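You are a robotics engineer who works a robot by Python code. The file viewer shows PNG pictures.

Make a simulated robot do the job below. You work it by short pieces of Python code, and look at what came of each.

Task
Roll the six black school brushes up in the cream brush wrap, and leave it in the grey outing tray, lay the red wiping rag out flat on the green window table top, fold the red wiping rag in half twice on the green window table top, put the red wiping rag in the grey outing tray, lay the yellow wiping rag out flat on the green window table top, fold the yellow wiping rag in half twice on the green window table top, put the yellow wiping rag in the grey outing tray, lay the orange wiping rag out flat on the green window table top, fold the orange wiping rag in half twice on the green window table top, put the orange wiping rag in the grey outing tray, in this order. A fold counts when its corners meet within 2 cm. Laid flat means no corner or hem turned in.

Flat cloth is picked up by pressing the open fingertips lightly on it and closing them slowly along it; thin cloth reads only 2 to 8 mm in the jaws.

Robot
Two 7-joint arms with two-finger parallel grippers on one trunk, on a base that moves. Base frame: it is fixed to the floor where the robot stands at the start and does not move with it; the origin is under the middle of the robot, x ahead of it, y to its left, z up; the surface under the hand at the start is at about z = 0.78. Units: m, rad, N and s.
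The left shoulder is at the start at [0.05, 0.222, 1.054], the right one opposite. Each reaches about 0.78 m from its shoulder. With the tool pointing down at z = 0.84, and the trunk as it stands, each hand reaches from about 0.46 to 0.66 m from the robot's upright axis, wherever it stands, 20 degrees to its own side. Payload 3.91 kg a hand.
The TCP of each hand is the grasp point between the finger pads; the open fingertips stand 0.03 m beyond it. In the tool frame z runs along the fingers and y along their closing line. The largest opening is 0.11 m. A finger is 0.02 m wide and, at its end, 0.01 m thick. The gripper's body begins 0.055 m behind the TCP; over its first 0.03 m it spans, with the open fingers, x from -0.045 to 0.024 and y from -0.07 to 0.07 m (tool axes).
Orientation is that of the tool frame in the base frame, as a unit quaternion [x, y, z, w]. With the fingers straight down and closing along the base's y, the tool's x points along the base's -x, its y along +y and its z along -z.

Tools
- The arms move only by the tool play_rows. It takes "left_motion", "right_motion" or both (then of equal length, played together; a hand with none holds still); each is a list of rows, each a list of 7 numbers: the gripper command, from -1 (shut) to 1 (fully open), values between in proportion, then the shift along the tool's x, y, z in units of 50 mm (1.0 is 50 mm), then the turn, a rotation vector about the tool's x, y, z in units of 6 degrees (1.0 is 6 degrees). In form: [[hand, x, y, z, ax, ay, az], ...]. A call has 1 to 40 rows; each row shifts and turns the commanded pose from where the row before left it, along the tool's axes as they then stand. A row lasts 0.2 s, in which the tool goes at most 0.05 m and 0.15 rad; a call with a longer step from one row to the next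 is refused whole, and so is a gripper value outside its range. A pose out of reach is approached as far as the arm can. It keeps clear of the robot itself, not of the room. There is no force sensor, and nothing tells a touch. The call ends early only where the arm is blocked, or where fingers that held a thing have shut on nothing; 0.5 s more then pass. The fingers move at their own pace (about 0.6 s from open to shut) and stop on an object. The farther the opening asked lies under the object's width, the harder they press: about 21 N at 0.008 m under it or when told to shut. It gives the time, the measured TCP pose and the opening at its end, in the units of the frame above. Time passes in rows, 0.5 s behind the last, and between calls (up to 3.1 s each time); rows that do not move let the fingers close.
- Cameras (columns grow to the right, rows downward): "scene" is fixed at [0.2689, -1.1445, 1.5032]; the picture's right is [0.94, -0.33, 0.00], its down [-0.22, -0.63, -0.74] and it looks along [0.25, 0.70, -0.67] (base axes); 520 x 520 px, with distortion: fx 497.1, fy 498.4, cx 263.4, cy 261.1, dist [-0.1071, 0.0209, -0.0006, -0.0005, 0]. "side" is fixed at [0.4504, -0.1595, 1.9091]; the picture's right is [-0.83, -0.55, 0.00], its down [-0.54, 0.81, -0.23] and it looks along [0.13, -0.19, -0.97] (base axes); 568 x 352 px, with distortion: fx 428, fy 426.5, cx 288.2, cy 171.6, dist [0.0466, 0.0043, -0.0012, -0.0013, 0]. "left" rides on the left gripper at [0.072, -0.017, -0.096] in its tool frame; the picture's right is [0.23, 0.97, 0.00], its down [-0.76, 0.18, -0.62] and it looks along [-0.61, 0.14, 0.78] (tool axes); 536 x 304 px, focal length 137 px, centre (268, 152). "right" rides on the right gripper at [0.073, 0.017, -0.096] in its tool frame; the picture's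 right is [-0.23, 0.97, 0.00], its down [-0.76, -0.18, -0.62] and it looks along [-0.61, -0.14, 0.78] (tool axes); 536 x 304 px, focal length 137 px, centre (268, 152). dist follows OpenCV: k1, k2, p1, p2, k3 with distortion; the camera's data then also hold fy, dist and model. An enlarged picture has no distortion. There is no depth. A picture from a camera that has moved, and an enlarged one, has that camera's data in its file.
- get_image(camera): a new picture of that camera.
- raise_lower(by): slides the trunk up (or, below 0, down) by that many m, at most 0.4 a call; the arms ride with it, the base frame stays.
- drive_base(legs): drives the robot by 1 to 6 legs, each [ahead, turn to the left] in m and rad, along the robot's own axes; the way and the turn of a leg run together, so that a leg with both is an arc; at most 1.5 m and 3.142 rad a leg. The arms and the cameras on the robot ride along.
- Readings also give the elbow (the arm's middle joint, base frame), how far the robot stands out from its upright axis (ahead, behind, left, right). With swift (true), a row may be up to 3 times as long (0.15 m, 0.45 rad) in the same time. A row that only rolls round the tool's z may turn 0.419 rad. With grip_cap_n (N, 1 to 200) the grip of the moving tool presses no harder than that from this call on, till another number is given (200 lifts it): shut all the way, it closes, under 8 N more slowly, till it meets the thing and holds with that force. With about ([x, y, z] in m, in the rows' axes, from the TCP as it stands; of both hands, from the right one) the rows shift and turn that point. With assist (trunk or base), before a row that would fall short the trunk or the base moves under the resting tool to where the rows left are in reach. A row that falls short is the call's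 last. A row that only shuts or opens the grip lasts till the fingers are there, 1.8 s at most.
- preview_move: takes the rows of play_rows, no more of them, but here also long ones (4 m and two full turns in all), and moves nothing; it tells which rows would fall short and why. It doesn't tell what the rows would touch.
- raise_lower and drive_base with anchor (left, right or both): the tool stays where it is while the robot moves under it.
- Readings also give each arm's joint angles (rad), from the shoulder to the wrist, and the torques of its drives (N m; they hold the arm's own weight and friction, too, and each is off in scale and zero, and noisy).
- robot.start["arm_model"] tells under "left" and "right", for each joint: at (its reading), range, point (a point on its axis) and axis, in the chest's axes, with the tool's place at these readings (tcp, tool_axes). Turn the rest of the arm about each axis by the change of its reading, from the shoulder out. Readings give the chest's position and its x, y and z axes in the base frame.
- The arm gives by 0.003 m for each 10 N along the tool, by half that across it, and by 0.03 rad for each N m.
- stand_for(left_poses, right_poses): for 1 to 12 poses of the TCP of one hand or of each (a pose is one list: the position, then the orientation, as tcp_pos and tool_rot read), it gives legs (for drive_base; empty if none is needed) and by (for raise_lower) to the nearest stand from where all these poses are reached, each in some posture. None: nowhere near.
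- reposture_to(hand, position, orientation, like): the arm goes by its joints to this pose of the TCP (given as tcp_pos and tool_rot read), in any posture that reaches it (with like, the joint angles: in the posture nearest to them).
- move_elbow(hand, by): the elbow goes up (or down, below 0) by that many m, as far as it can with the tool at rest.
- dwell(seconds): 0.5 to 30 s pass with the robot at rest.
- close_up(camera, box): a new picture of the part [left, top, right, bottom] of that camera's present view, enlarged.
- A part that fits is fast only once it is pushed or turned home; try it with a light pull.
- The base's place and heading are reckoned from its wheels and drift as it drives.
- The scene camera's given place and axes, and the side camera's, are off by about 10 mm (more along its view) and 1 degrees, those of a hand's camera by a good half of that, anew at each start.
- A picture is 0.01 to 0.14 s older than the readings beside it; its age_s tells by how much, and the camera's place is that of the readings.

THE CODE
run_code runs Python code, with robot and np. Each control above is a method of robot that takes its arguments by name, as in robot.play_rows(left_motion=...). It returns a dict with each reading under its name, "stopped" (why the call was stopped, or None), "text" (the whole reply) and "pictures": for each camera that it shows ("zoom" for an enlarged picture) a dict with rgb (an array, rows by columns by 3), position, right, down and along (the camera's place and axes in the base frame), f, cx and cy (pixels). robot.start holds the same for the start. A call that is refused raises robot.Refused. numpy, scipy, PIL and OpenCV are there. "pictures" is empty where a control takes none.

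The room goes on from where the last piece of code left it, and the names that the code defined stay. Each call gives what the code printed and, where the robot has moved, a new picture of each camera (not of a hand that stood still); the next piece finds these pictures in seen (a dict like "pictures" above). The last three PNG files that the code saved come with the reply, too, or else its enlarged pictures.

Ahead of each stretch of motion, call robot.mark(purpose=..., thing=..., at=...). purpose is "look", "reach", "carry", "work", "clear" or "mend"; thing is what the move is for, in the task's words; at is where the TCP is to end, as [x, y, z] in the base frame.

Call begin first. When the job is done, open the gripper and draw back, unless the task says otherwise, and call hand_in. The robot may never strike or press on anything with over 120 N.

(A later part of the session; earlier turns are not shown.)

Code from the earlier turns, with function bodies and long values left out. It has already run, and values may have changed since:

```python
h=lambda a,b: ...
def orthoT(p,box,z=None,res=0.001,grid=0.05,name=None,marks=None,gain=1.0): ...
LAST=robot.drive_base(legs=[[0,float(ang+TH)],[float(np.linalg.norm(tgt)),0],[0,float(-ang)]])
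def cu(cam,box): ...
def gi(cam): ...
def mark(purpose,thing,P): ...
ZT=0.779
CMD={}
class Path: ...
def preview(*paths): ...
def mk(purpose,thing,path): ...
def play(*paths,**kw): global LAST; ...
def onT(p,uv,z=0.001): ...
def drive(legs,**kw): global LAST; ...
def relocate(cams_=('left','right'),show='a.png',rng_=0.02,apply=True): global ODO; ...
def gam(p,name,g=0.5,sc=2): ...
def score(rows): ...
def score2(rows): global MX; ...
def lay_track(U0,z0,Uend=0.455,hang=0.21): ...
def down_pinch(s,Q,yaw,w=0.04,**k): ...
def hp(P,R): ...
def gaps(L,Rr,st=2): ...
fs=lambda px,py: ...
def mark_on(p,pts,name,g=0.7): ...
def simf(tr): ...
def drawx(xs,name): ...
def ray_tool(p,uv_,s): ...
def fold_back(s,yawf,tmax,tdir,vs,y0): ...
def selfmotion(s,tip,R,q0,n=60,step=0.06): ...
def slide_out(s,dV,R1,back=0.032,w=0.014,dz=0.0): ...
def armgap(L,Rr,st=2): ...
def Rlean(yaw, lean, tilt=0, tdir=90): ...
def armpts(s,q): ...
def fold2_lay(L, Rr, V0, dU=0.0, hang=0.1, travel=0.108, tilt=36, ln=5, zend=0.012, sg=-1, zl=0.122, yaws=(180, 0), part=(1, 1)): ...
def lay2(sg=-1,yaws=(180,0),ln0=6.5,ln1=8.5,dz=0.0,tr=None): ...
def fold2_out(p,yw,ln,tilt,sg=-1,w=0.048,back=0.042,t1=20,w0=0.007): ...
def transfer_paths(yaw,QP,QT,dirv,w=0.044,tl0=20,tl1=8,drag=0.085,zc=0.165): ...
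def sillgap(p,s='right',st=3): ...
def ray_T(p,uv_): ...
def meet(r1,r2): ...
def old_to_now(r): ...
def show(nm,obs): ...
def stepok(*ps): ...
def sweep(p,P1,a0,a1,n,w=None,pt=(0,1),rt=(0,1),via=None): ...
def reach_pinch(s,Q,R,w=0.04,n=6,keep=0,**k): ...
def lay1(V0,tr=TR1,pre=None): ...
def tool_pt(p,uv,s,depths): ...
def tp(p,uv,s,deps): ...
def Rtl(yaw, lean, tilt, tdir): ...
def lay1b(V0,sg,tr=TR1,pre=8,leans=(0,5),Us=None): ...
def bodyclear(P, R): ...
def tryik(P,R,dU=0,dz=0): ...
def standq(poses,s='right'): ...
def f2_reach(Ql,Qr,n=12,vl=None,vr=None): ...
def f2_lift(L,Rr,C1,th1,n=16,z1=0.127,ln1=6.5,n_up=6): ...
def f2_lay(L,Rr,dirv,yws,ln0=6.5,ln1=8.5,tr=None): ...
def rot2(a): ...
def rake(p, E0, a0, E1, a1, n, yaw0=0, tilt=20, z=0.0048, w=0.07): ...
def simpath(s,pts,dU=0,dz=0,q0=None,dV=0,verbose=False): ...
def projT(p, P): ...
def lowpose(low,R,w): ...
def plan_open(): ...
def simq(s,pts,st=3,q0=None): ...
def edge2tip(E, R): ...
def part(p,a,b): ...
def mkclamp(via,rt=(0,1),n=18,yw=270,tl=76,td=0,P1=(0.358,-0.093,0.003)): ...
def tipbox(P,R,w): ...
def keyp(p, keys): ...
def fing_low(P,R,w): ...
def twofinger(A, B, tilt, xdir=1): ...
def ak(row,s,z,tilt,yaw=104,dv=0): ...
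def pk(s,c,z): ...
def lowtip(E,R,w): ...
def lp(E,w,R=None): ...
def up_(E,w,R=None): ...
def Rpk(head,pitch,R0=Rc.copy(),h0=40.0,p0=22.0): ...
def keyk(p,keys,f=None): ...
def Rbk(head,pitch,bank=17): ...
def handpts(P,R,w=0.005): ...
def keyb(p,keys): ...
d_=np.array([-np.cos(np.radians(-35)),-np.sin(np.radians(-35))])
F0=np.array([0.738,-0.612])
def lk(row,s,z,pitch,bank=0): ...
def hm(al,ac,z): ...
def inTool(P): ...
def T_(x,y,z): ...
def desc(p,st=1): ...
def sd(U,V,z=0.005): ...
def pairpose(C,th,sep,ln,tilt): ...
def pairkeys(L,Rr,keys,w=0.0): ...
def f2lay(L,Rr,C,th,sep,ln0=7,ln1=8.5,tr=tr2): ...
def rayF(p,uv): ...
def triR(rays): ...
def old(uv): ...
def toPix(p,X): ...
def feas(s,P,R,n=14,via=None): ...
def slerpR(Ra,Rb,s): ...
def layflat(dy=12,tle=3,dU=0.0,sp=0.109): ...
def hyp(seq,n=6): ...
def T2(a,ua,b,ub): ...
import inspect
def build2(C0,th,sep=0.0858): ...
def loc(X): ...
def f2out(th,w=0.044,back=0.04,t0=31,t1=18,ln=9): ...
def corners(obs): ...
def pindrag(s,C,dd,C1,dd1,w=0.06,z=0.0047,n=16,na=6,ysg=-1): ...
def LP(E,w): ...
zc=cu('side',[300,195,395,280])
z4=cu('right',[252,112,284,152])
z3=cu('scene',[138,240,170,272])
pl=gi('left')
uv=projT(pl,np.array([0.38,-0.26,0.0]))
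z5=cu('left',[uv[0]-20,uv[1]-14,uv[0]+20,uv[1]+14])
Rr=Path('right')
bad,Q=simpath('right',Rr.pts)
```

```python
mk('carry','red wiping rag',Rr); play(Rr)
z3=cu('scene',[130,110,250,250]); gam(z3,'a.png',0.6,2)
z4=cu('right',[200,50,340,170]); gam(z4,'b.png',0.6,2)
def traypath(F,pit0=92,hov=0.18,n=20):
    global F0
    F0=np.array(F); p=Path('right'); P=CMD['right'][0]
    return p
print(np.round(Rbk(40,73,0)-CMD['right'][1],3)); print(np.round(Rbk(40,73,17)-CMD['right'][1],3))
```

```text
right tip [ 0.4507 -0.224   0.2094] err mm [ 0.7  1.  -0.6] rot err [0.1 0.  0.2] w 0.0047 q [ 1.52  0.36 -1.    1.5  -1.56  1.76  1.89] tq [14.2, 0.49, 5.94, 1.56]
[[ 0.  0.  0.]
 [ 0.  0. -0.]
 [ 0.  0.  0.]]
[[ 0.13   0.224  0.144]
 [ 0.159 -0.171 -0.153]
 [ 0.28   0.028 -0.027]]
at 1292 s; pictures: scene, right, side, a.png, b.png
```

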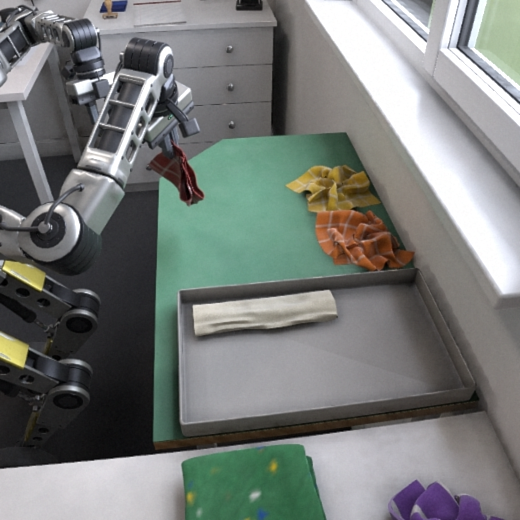

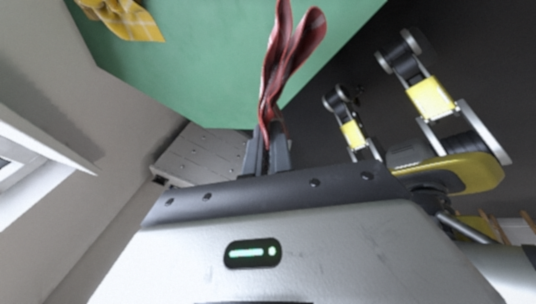

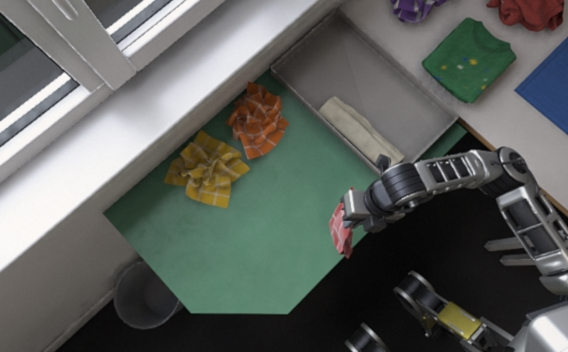

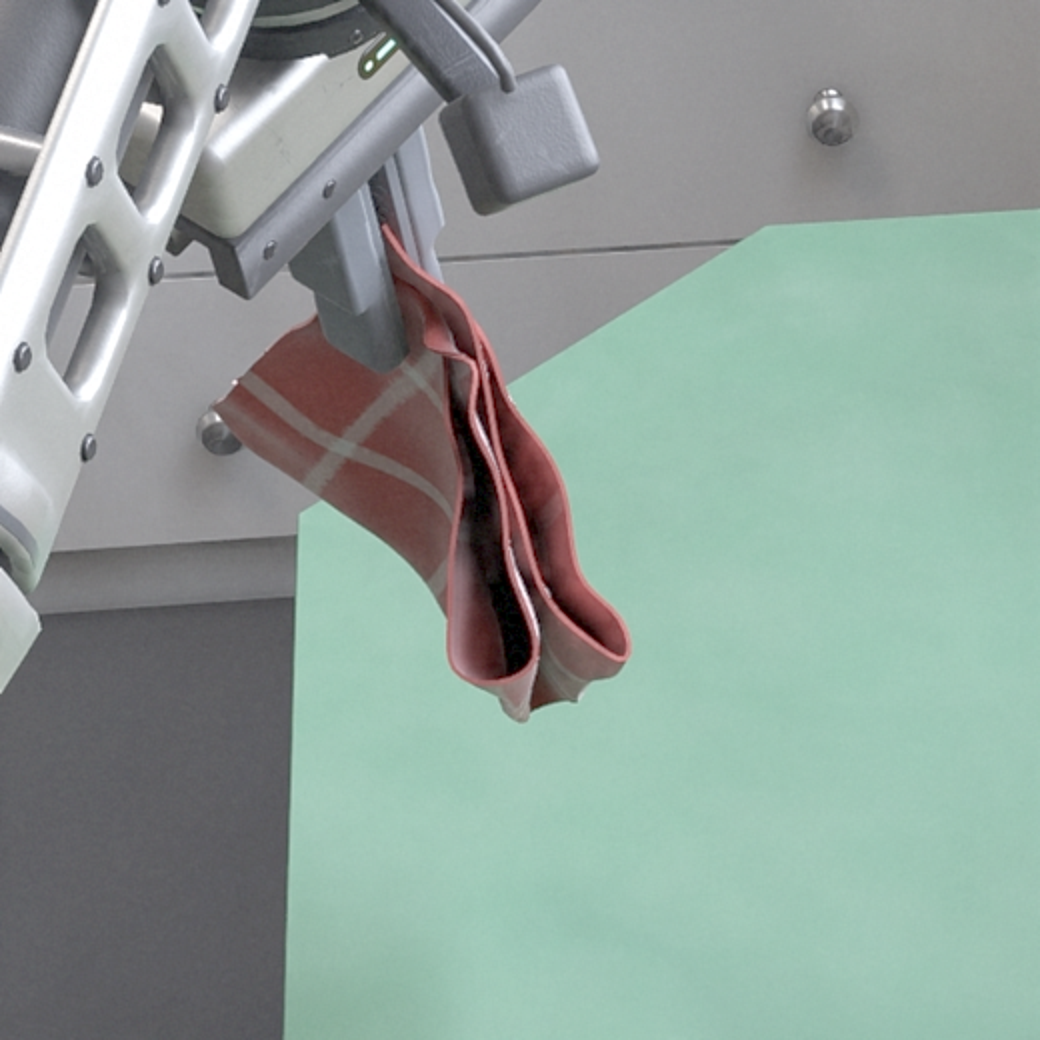

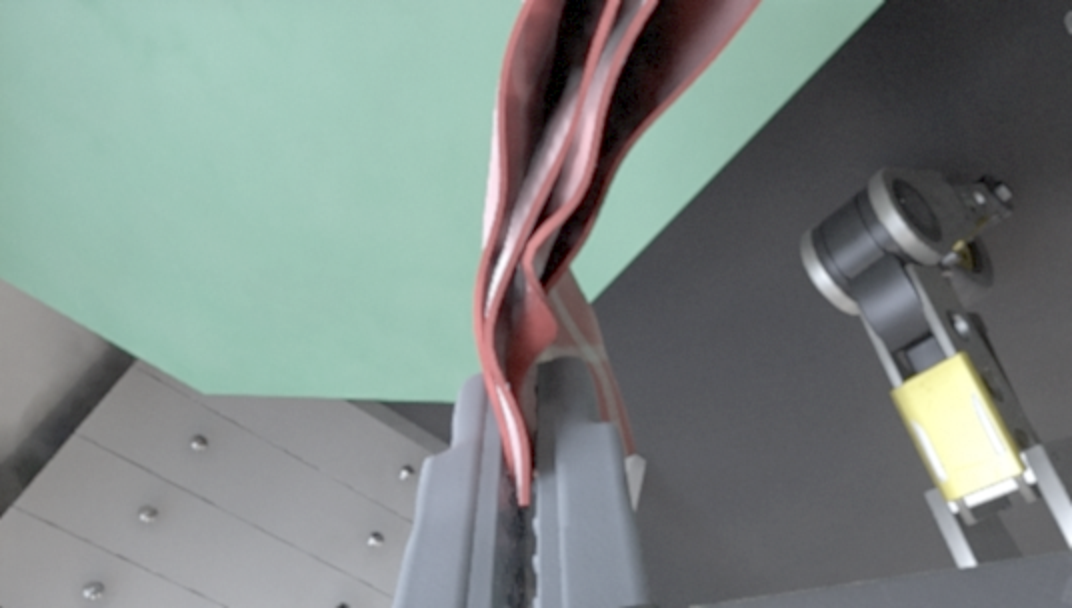

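```python
mark('carry','red wiping rag',np.array([0.625,-0.225,0.21]))
drive([[0.175,0]]); relocate()
print({s:np.round(CMD[s][0],4) for s in CMD})
def hoverpath(F,pit=90,z=0.185,n=20):
    global F0
    F0=np.array(F); P=CMD['right'][0]; p=Path('right')
    keyb(p,[(0,P[0],P[1],P[2],40,73,0,0),(n//2,(P[0]+F[0])/2+0.005,(P[1]+F[1])/2,0.215,0,82,0,0),(n,F[0],F[1],z,-40,pit,0,0)])
    return p
for FU,pit in ((0.74,92),(0.75,90),(0.76,86)):
    Rr=hoverpath((FU,-0.612),pit); n0=len(Rr.pts)
    keyb(Rr,[lk(0,0,0.185,pit),lk(3,0.008,.15,min(pit,90)),lk(5,0.03,.124,85),lk(7,0.058,.099,77),lk(9,0.086,.076,70),lk(11,0.113,.054,62),lk(14,0.139,.033,53)])
    bad,Q=simpath('right',Rr.pts); print(FU,pit,bad,np.round(Q[n0-1],2),stepok(Rr)); sillgap(Rr); r=preview(Rr)
```

```text
chest [ 0.1585 -0.2065  1.0486] heading 0.7 None
points 271 inliers 250 ODO [ 0.0038  0.0045 -0.011 ] -> [ 0.0053  0.0066 -0.0159]
{'left': array([0.4777, 0.0335, 0.1206]), 'right': array([ 0.6354, -0.2209,  0.2081])}
max step 0.075 0.021
0.74 92 [] [ 1.65  0.71 -1.04  0.64 -1.78  1.86  2.12] True
sill/wall [(0, 135, 193), (3, 132, 189), (6, 126, 184), (9, 111, 170), (12, 99, 158), (15, 81, 139), (18, 63, 125), (21, 57, 119), (24, 75, 136), (27, 128, 184), (30, 184, 234), (33, 231, 275), (34, 242, 285)] [ 0.59  1.19 -0.71  2.21 -2.49  1.42  2.96]
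34 rows: every row is in reach
max step 0.075 0.021
0.75 90 [] [ 1.66  0.69 -1.05  0.61 -1.8   1.82  2.1 ] True
sill/wall [(0, 135, 193), (3, 130, 187), (6, 122, 181), (9, 107, 165), (12, 94, 153), (15, 75, 133), (18, 57, 118), (21, 49, 111), (24, 65, 126), (27, 118, 174), (30, 175, 224), (33, 222, 265), (34, 233, 275)] [ 0.67  1.18 -0.78  2.17 -2.48  1.41  2.96]
34 rows: every row is in reach
max step 0.082 0.021
0.76 86 [] [ 1.65  0.7  -1.05  0.68 -1.83  1.77  2.12] True
sill/wall [(0, 135, 193), (3, 128, 185), (6, 118, 177), (9, 102, 161), (12, 89, 148), (15, 71, 128), (18, 52, 113), (21, 44, 106), (24, 57, 119), (27, 109, 164), (30, 166, 214), (33, 213, 255), (34, 224, 265)] [ 0.75  1.17 -0.85  2.13 -2.47  1.39  2.96]
34 rows: every row is in reach
at 1295 s; pictures: scene, right, left, side, a.png
```

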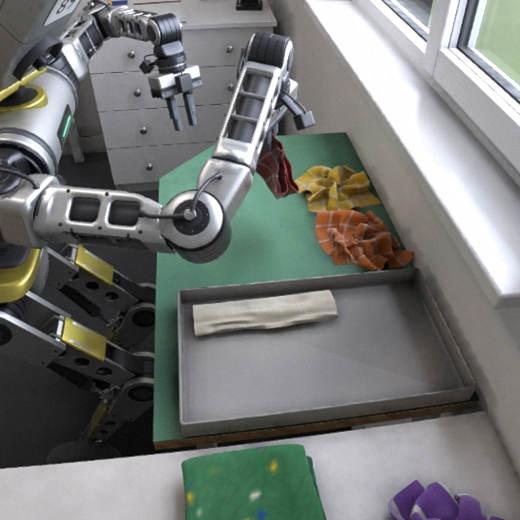

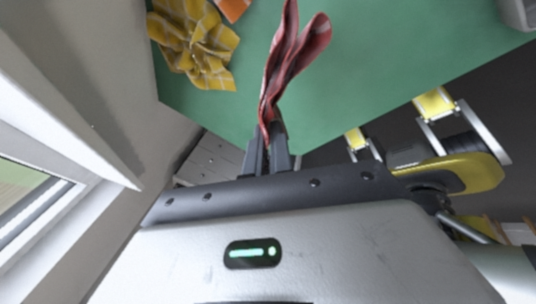

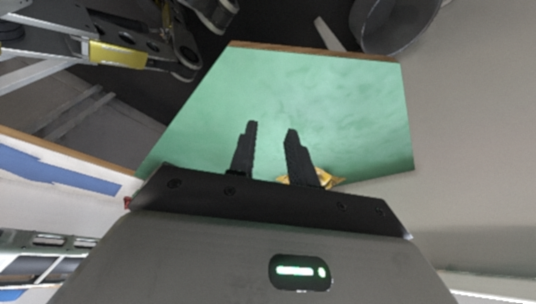

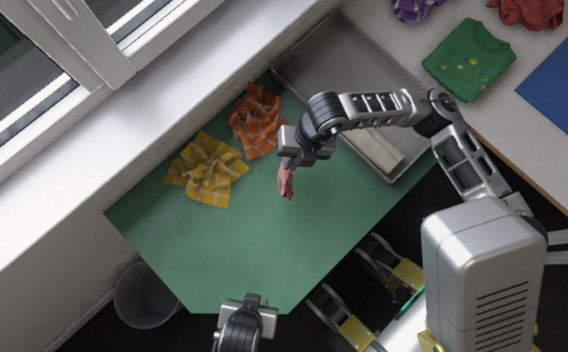

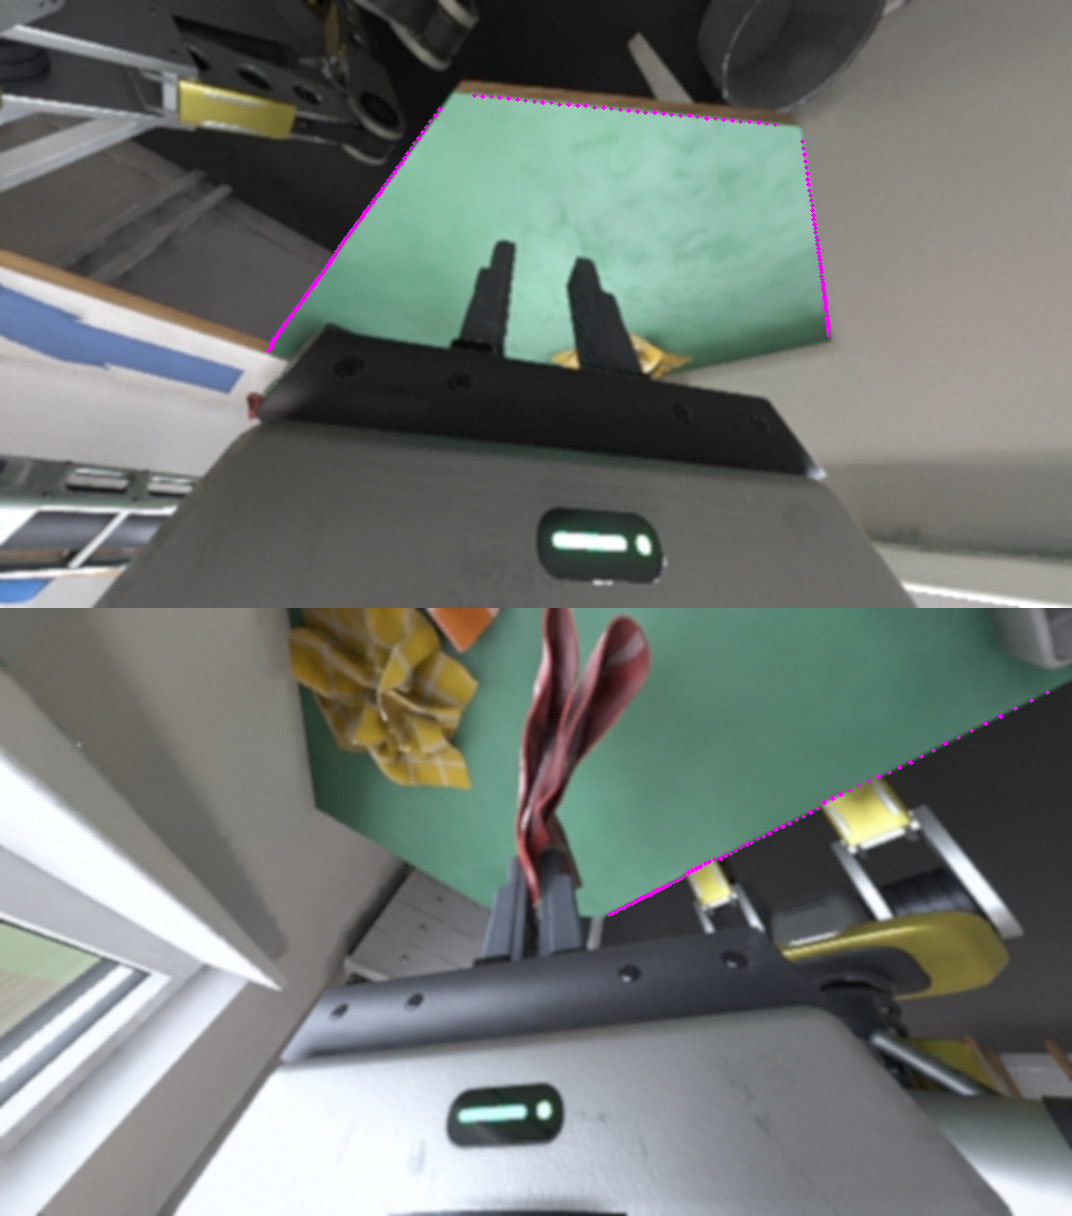

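```python
Rr=hoverpath((0.772,-0.612),87,z=0.182)
bad,Q=simpath('right',Rr.pts); print(bad,np.round(Q[-1],2),stepok(Rr)); sillgap(Rr); r=preview(Rr)
if 'short' not in r['text']:
    mk('carry','red wiping rag',Rr); play(Rr)
    z3=cu('scene',[300,170,480,400]); gam(z3,'a.png',0.6,2)
    z4=cu('right',[170,0,370,170]); gam(z4,'b.png',0.6,2)
```

```text
max step 0.075 0.021
[] [ 1.69  0.6  -1.08  0.47 -1.85  1.75  2.03] True
sill/wall [(0, 135, 193), (3, 126, 183), (6, 115, 174), (9, 97, 155), (12, 82, 140), (15, 62, 118), (18, 40, 101), (20, 30, 92)] [ 1.69  0.6  -1.08  0.47 -1.85  1.75  2.03]
20 rows: every row is in reach
right tip [ 0.7702 -0.6122  0.1835] err mm [-1.8 -0.2  1.5] rot err [-0.1 -0.   0.2] w 0.0047 q [ 1.73  0.61 -1.22  0.46 -1.72  1.72  2.03] tq [15.28, -1.28, 2.8, 2.03]
at 1301 s; pictures: scene, right, side, a.png, b.png
```

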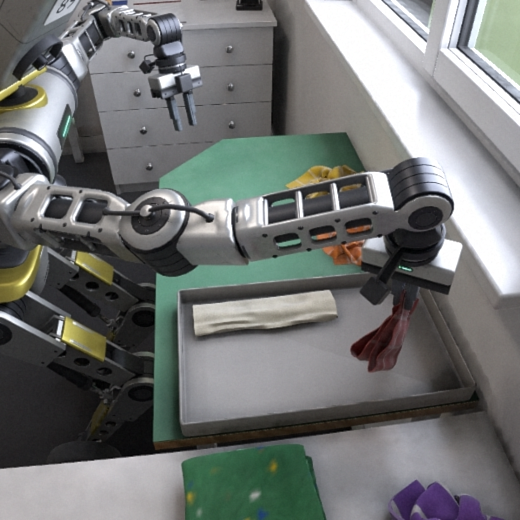

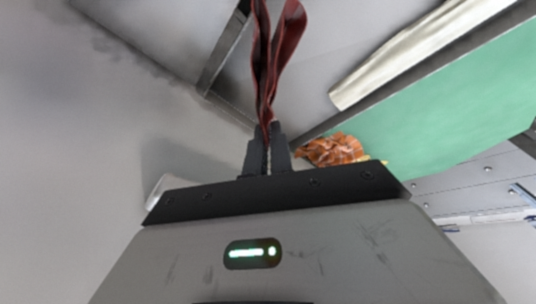

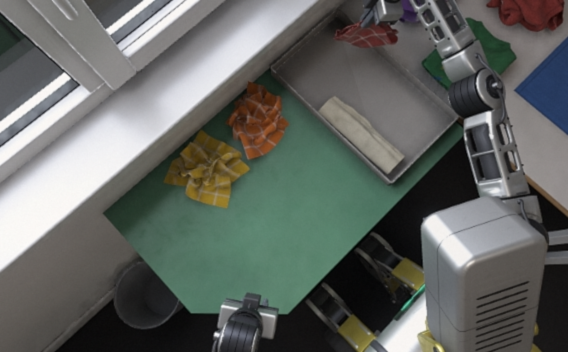

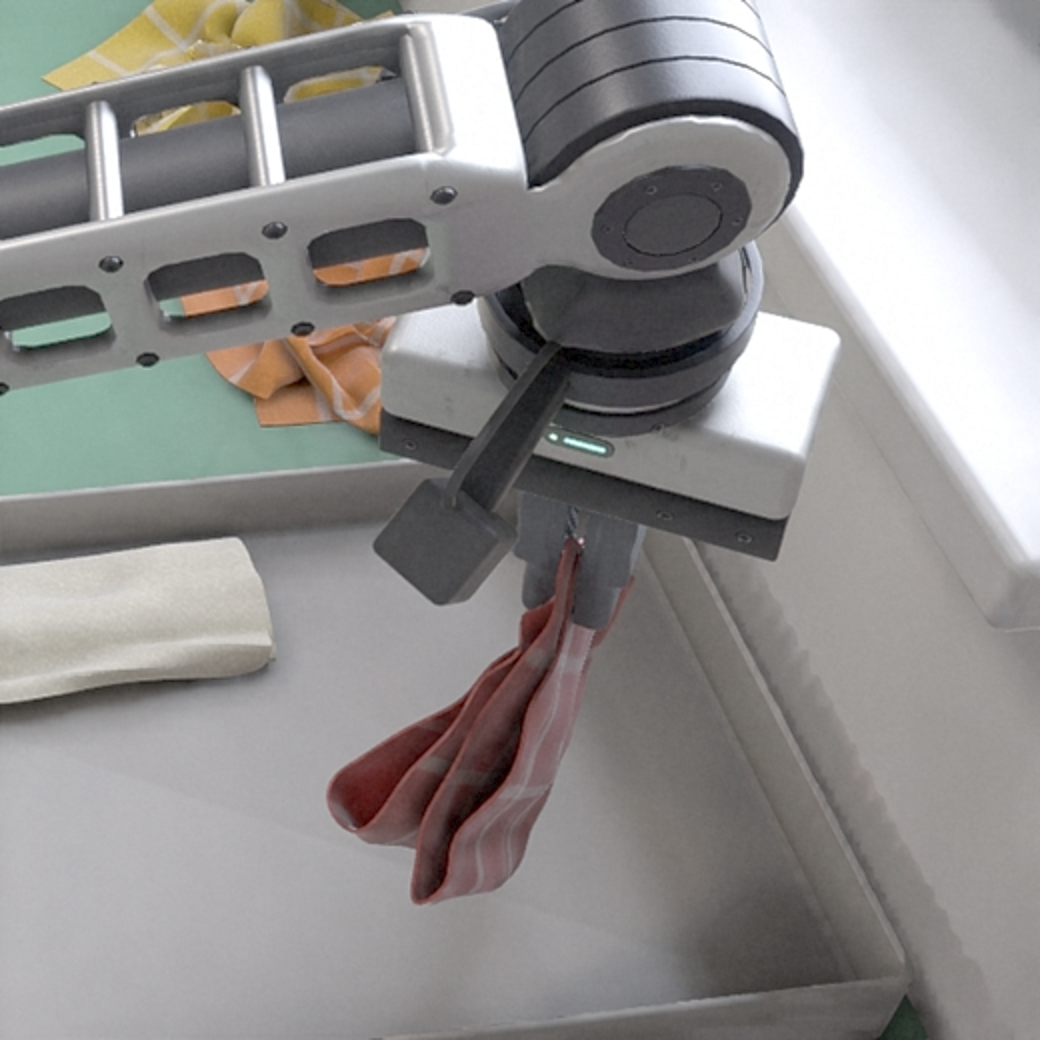

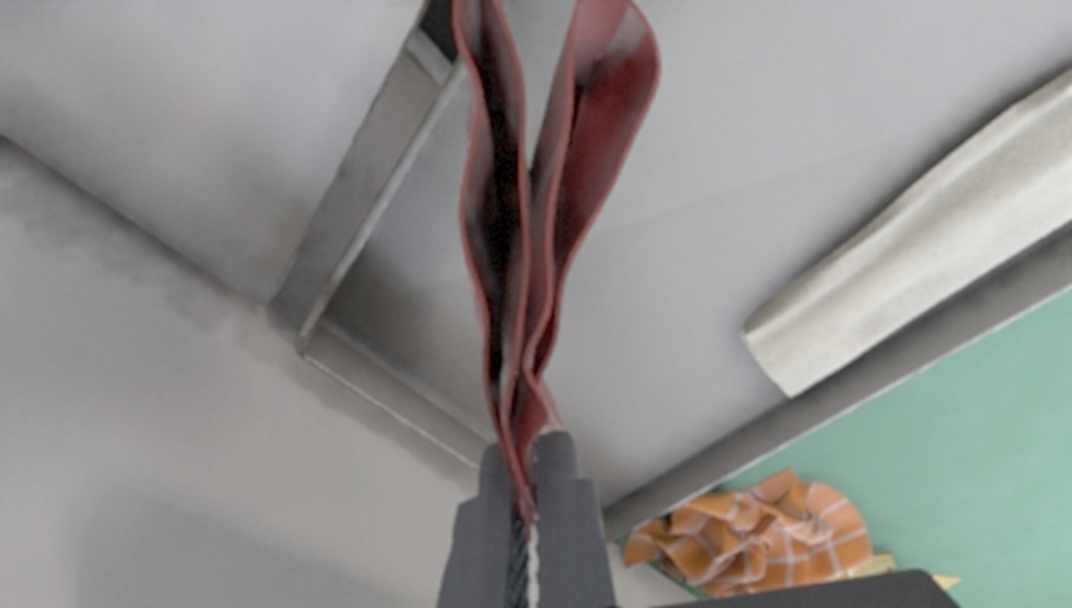

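```python
zc=cu('side',[325,0,415,62]); gam(zc,'a.png',0.6,2)
z3=cu('scene',[335,290,435,390]); gam(z3,'b.png',0.5,2)
pr=gi('right'); gam(pr,'c.png',0.6,2)
```

```text
at 1302 s; pictures: a.png, b.png, c.png
```

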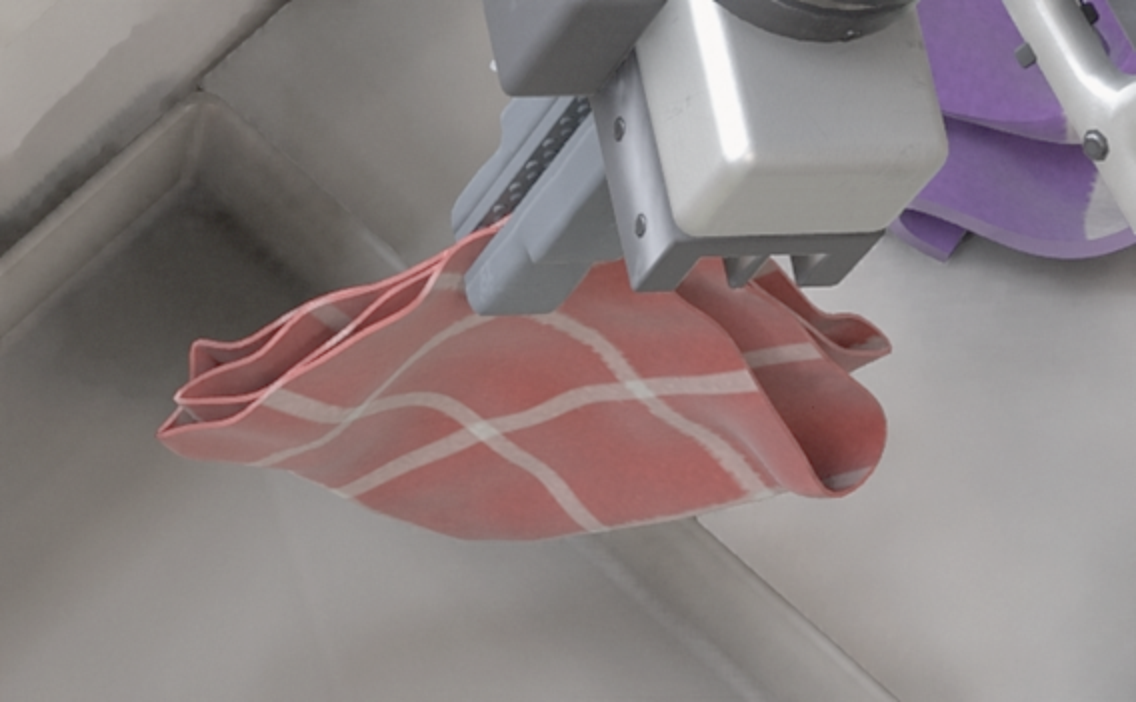

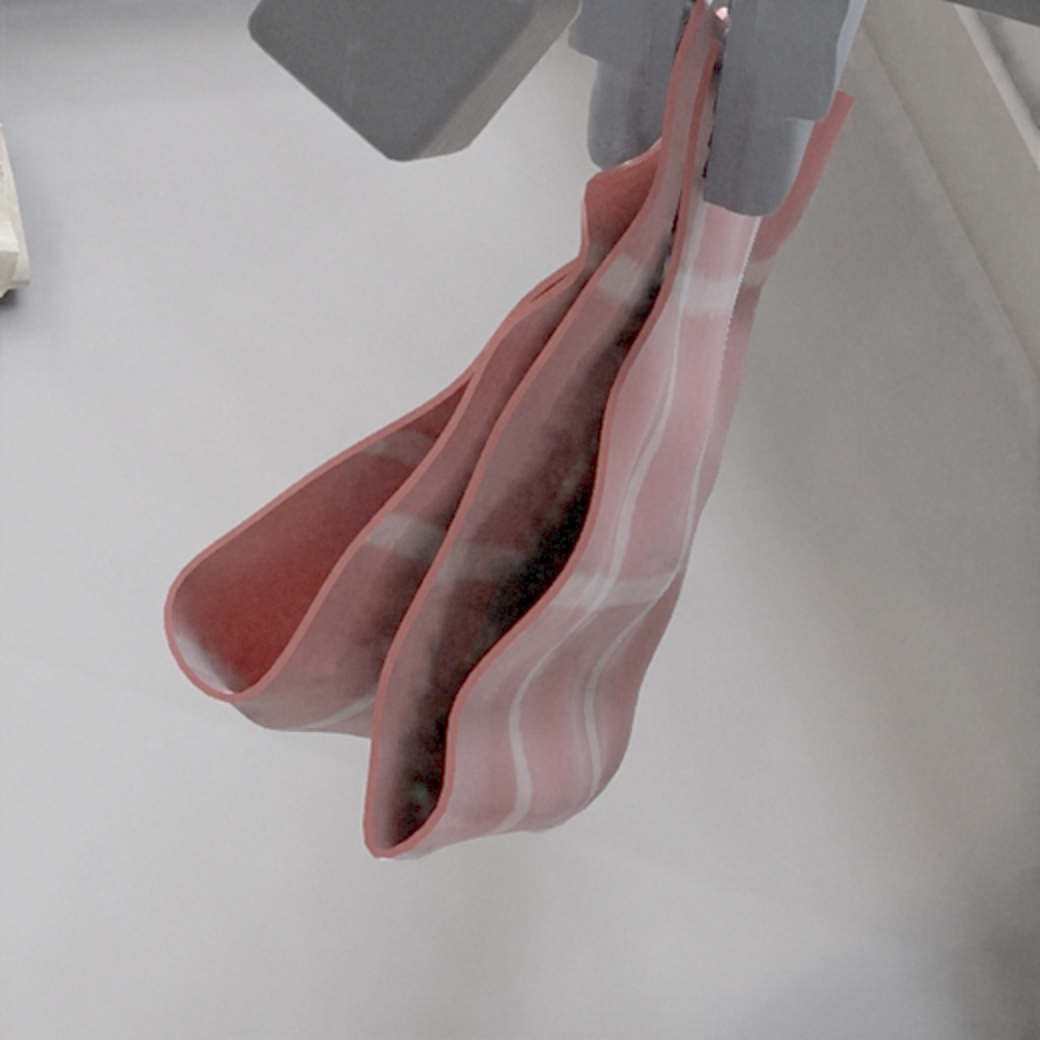

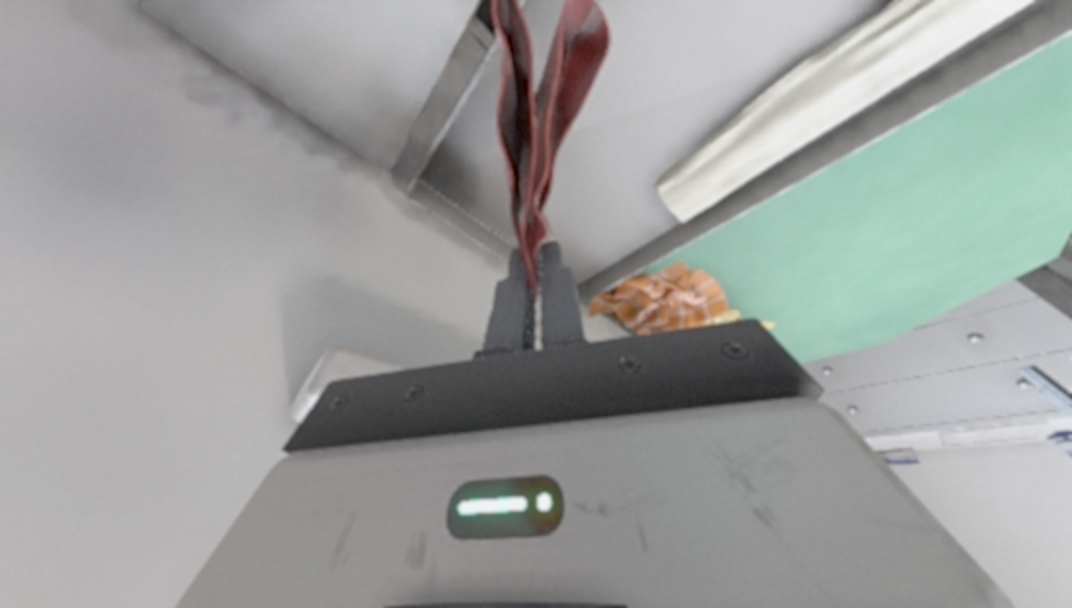

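```python
Pt_=CMD['right'][0]; d3=np.array([d_[0],d_[1],0]); n3=np.array([-d_[1],d_[0],0])
def loc(X): return np.round([(X-Pt_)@d3,(X-Pt_)@n3,X[2]],4)
for nm,a,b in [('top tube end',(888,350),(380,857)),('bottom tube front',(835,496),(170,610)),('bottom tube back',(885,420),(240,697)),('left corner top',(197,342),(845,95))]:
    X,e=triR([rayF(zc,h(*a)),rayF(z3,h(*b))]); print(nm,np.round(X,4),loc(X),np.round(e,4))
for uv in [(500,540),(600,530),(345,497)]:
    print(uv,[loc(onT(zc,h(*uv),z)) for z in (0.03,0.05,0.08)], [np.round(2*np.array(projT(z3,onT(zc,h(*uv),z)))) for z in (0.03,0.05,0.08)])
```

```text
top tube end [ 0.7125 -0.6885  0.1329] [0.0049 0.0968 0.1329] [0.0003 0.0003]
bottom tube front [ 0.694  -0.6496  0.138 ] [0.0424 0.0755 0.138 ] [0.0002 0.0002]
bottom tube back [ 0.6979 -0.6683  0.1434] [0.0284 0.0886 0.1434] [0.0002 0.0002]
left corner top [ 0.8189 -0.5716  0.1404] [-0.0152 -0.06    0.1404] [0.0005 0.0005]
(500, 540) [array([-0.0154,  0.0294,  0.03  ]), array([-0.0048,  0.0238,  0.05  ]), array([0.011 , 0.0152, 0.08  ])] [array([537., 956.]), array([505., 827.]), array([456., 630.])]
(600, 530) [array([-0.0143,  0.0546,  0.03  ]), array([-0.0038,  0.0485,  0.05  ]), array([0.012 , 0.0393, 0.08  ])] [array([ 481., 1081.]), array([449., 949.]), array([400., 746.])]
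(345, 497) [array([-0.0327, -0.0065,  0.03  ]), array([-0.0218, -0.0115,  0.05  ]), array([-0.0055, -0.0191,  0.08  ])] [array([713., 825.]), array([680., 701.]), array([629., 510.])]
at 1302 s; pictures: none, as the robot has not moved
```

```python
F0=np.array([0.772,-0.609])
Rr=Path('right'); P=CMD['right'][0]
keyb(Rr,[(0,P[0],P[1],P[2],-40,87,0,0),lk(3,0.006,.148,87),lk(5,0.028,.122,84),lk(7,0.056,.098,77),lk(9,0.084,.075,70),lk(11,0.111,.053,62),lk(14,0.136,.033,53)])
print(stepok(Rr)); sillgap(Rr); r=preview(Rr); print([round(bodyclear(p[0],p[1]),3) for p in Rr.pts[-4:]])
if 'short' not in r['text']:
    mk('carry','red wiping rag',Rr); play(Rr)
    z3=cu('scene',[270,280,430,420]); gam(z3,'a.png',0.6,2)
    z4=cu('right',[170,0,370,170]); gam(z4,'b.png',0.6,2)
    zc=cu('side',[315,20,425,110]); gam(zc,'c.png',0.6,2)
```

```text
max step 0.071 0.02
True
sill/wall [(0, 30, 92), (3, 34, 96), (6, 77, 133), (9, 134, 183), (12, 187, 230), (14, 211, 250)] [ 0.85  1.15 -0.96  2.07 -2.46  1.37  2.96]
14 rows: every row is in reach
[np.float64(0.089), np.float64(0.075), np.float64(0.063), np.float64(0.054)]
right tip [ 0.6585 -0.5312  0.0343] err mm [-2.1 -0.2  1.3] rot err [ 0.1 -0.1  0.2] w 0.0047 q [ 0.94  1.18 -1.07  2.08 -2.44  1.34  3.  ] tq [9.74, 3.84, 6.16, 1.57]
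at 1305 s; pictures: scene, right, side, a.png, b.png, c.png
```

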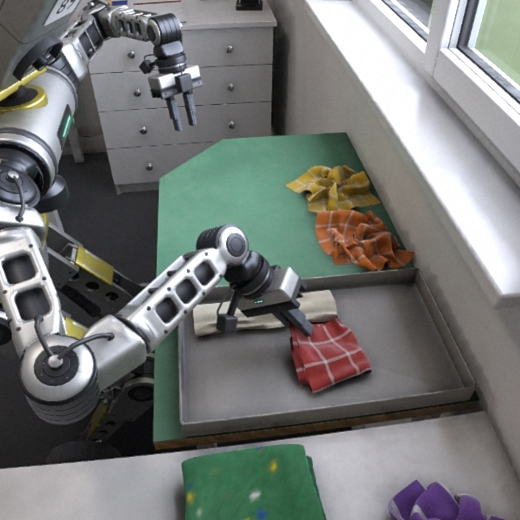

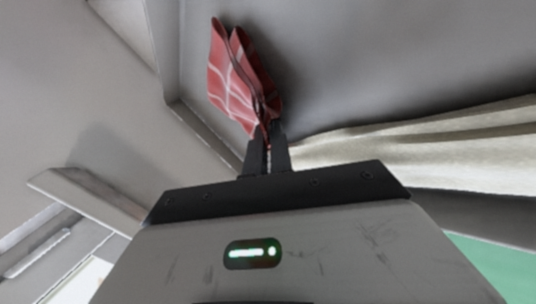

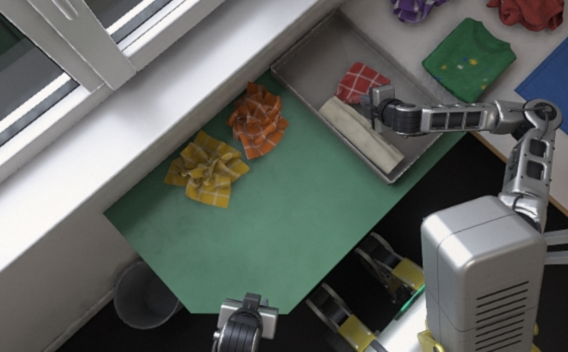

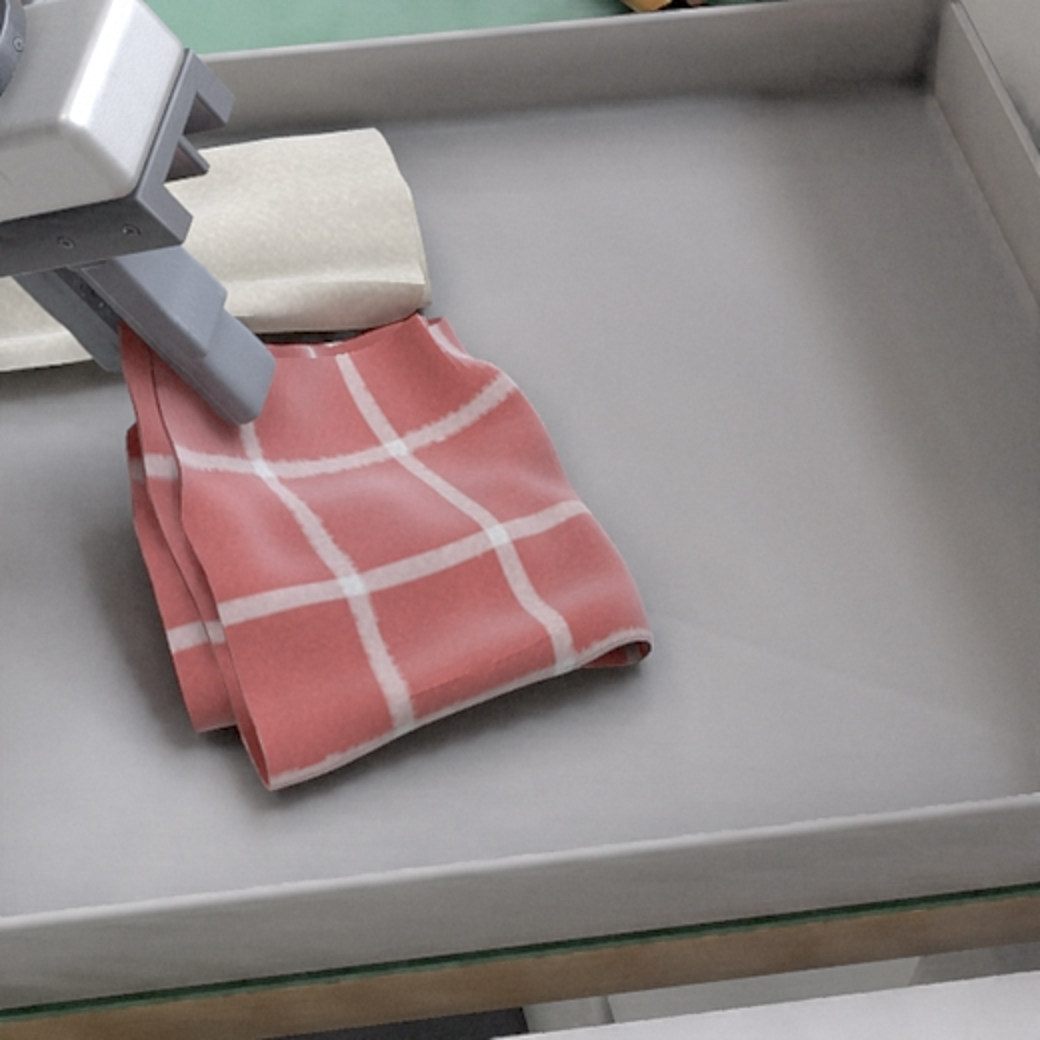

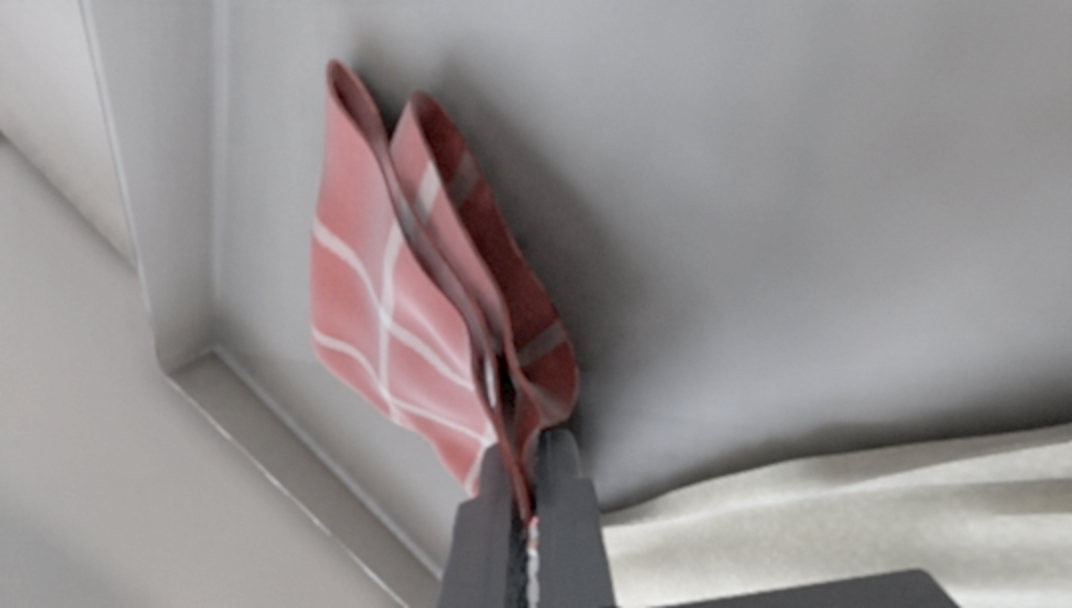

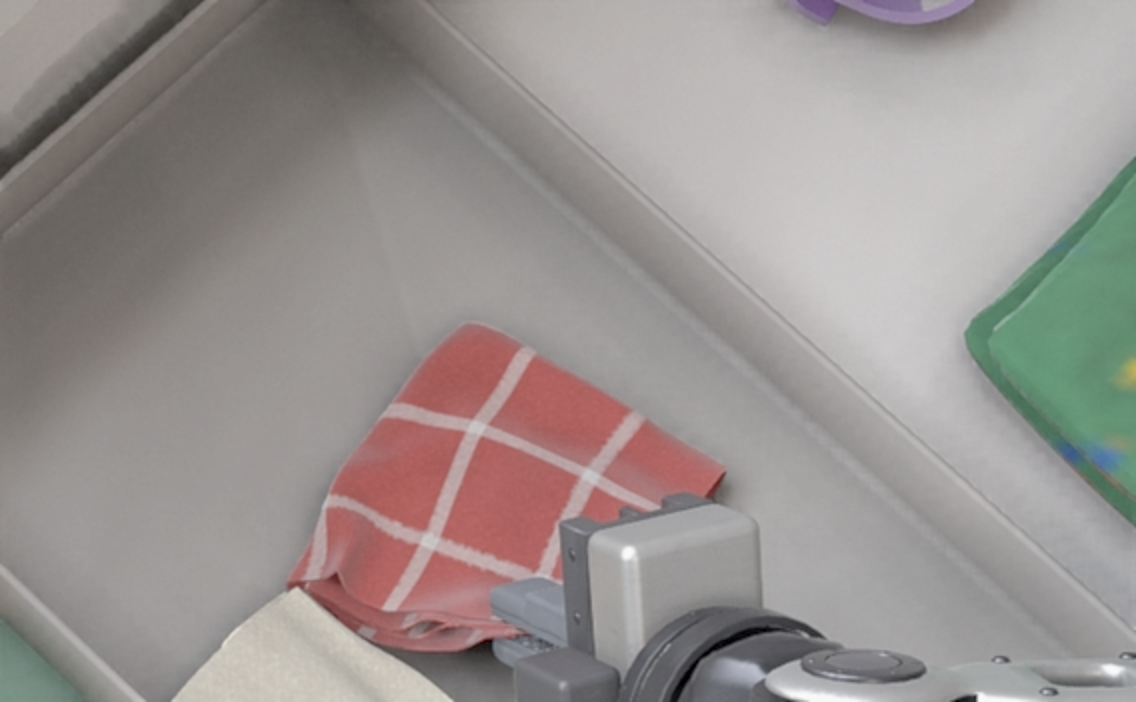

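```python
Rr=Path('right'); P,R,_=CMD['right']; P=P.copy()
Rr.add(P,R,0.016).add(P+[0,0,0.001],R,0.026)
bk=lambda s,z: P+np.array([d_[0]*s,d_[1]*s,z])
for s,z in [(0.005,0.005),(0.014,0.012),(0.025,0.021),(0.035,0.032),(0.043,0.046)]:
    Rr.add(bk(s,z),R,0.028)
Rr.to(bk(0.05,0.085),Rbk(-36,66,0),0.03,n=4)
print(stepok(Rr)); r=preview(Rr)
if 'short' not in r['text']:
    mk('clear','red wiping rag',Rr); play(Rr)
    z3=cu('scene',[270,290,400,410]); gam(z3,'a.png',0.6,2)
    z4=cu('right',[170,30,330,170]); gam(z4,'b.png',0.6,2)
    zc=cu('side',[325,45,405,115]); gam(zc,'c.png',0.6,2)
```

```text
max step 0.073 0.016
True
11 rows: every row is in reach
right tip [ 0.6168 -0.5022  0.1197] err mm [-2.8  0.2  1.7] rot err [-0.2  0.2  0. ] w 0.0288 q [ 1.    1.14 -0.73  2.13 -1.99  1.67  2.84] tq [8.85, 4.23, 5.75, 0.75]
at 1308 s; pictures: scene, right, side, a.png, b.png, c.png
```

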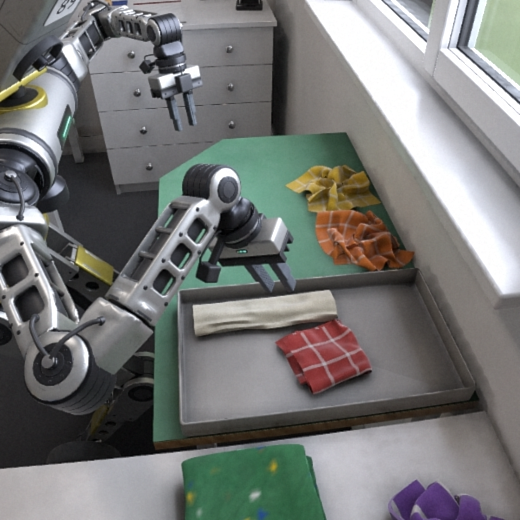

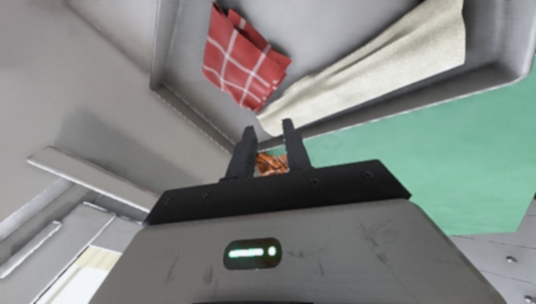

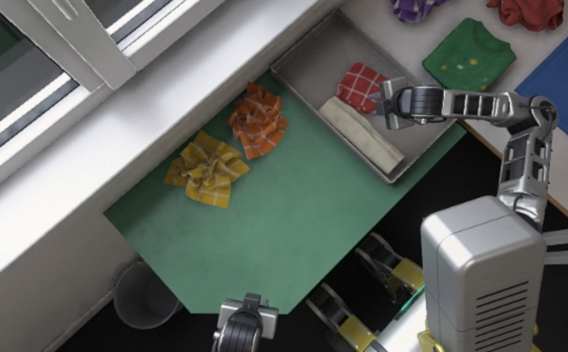

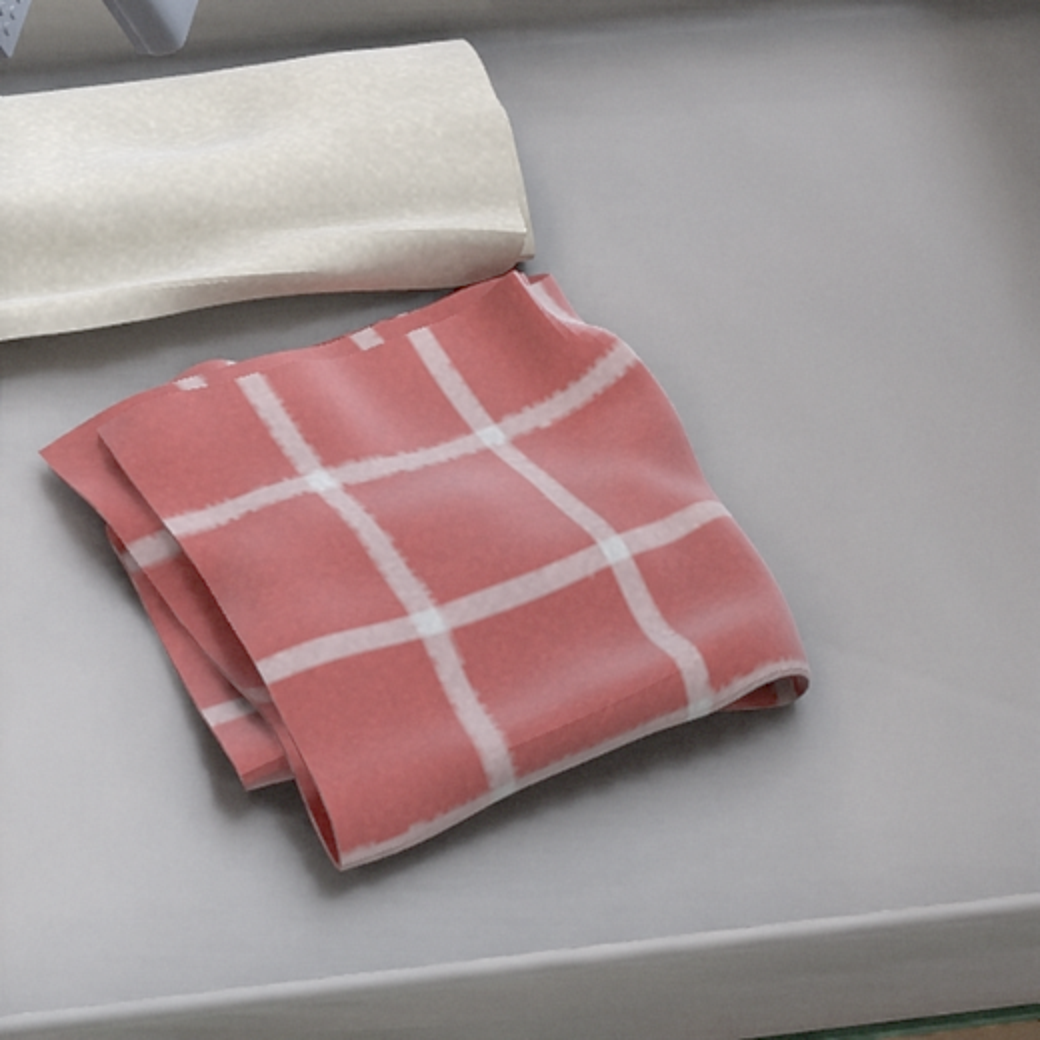

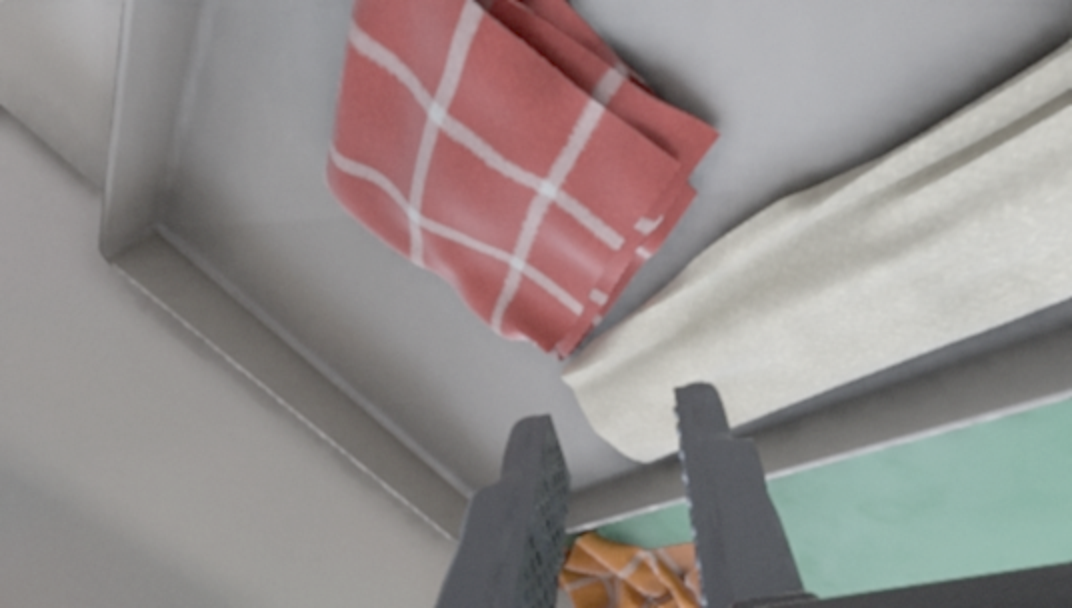

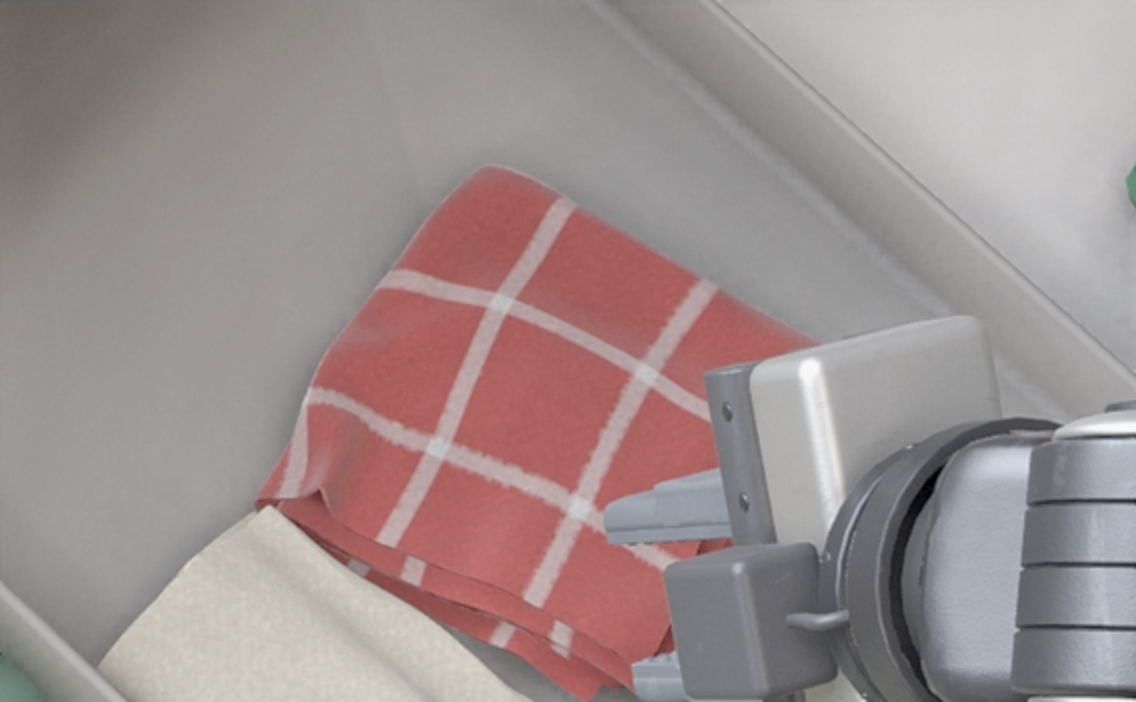

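```python
za=cu('right',[262,45,302,85]); gam(za,'a.png',0.55,2)
zb=cu('scene',[270,325,310,365]); gam(zb,'b.png',0.55,2)
zd=cu('side',[352,95,385,120]); gam(zd,'c.png',0.55,2)
```

```text
at 1308 s; pictures: a.png, b.png, c.png
```

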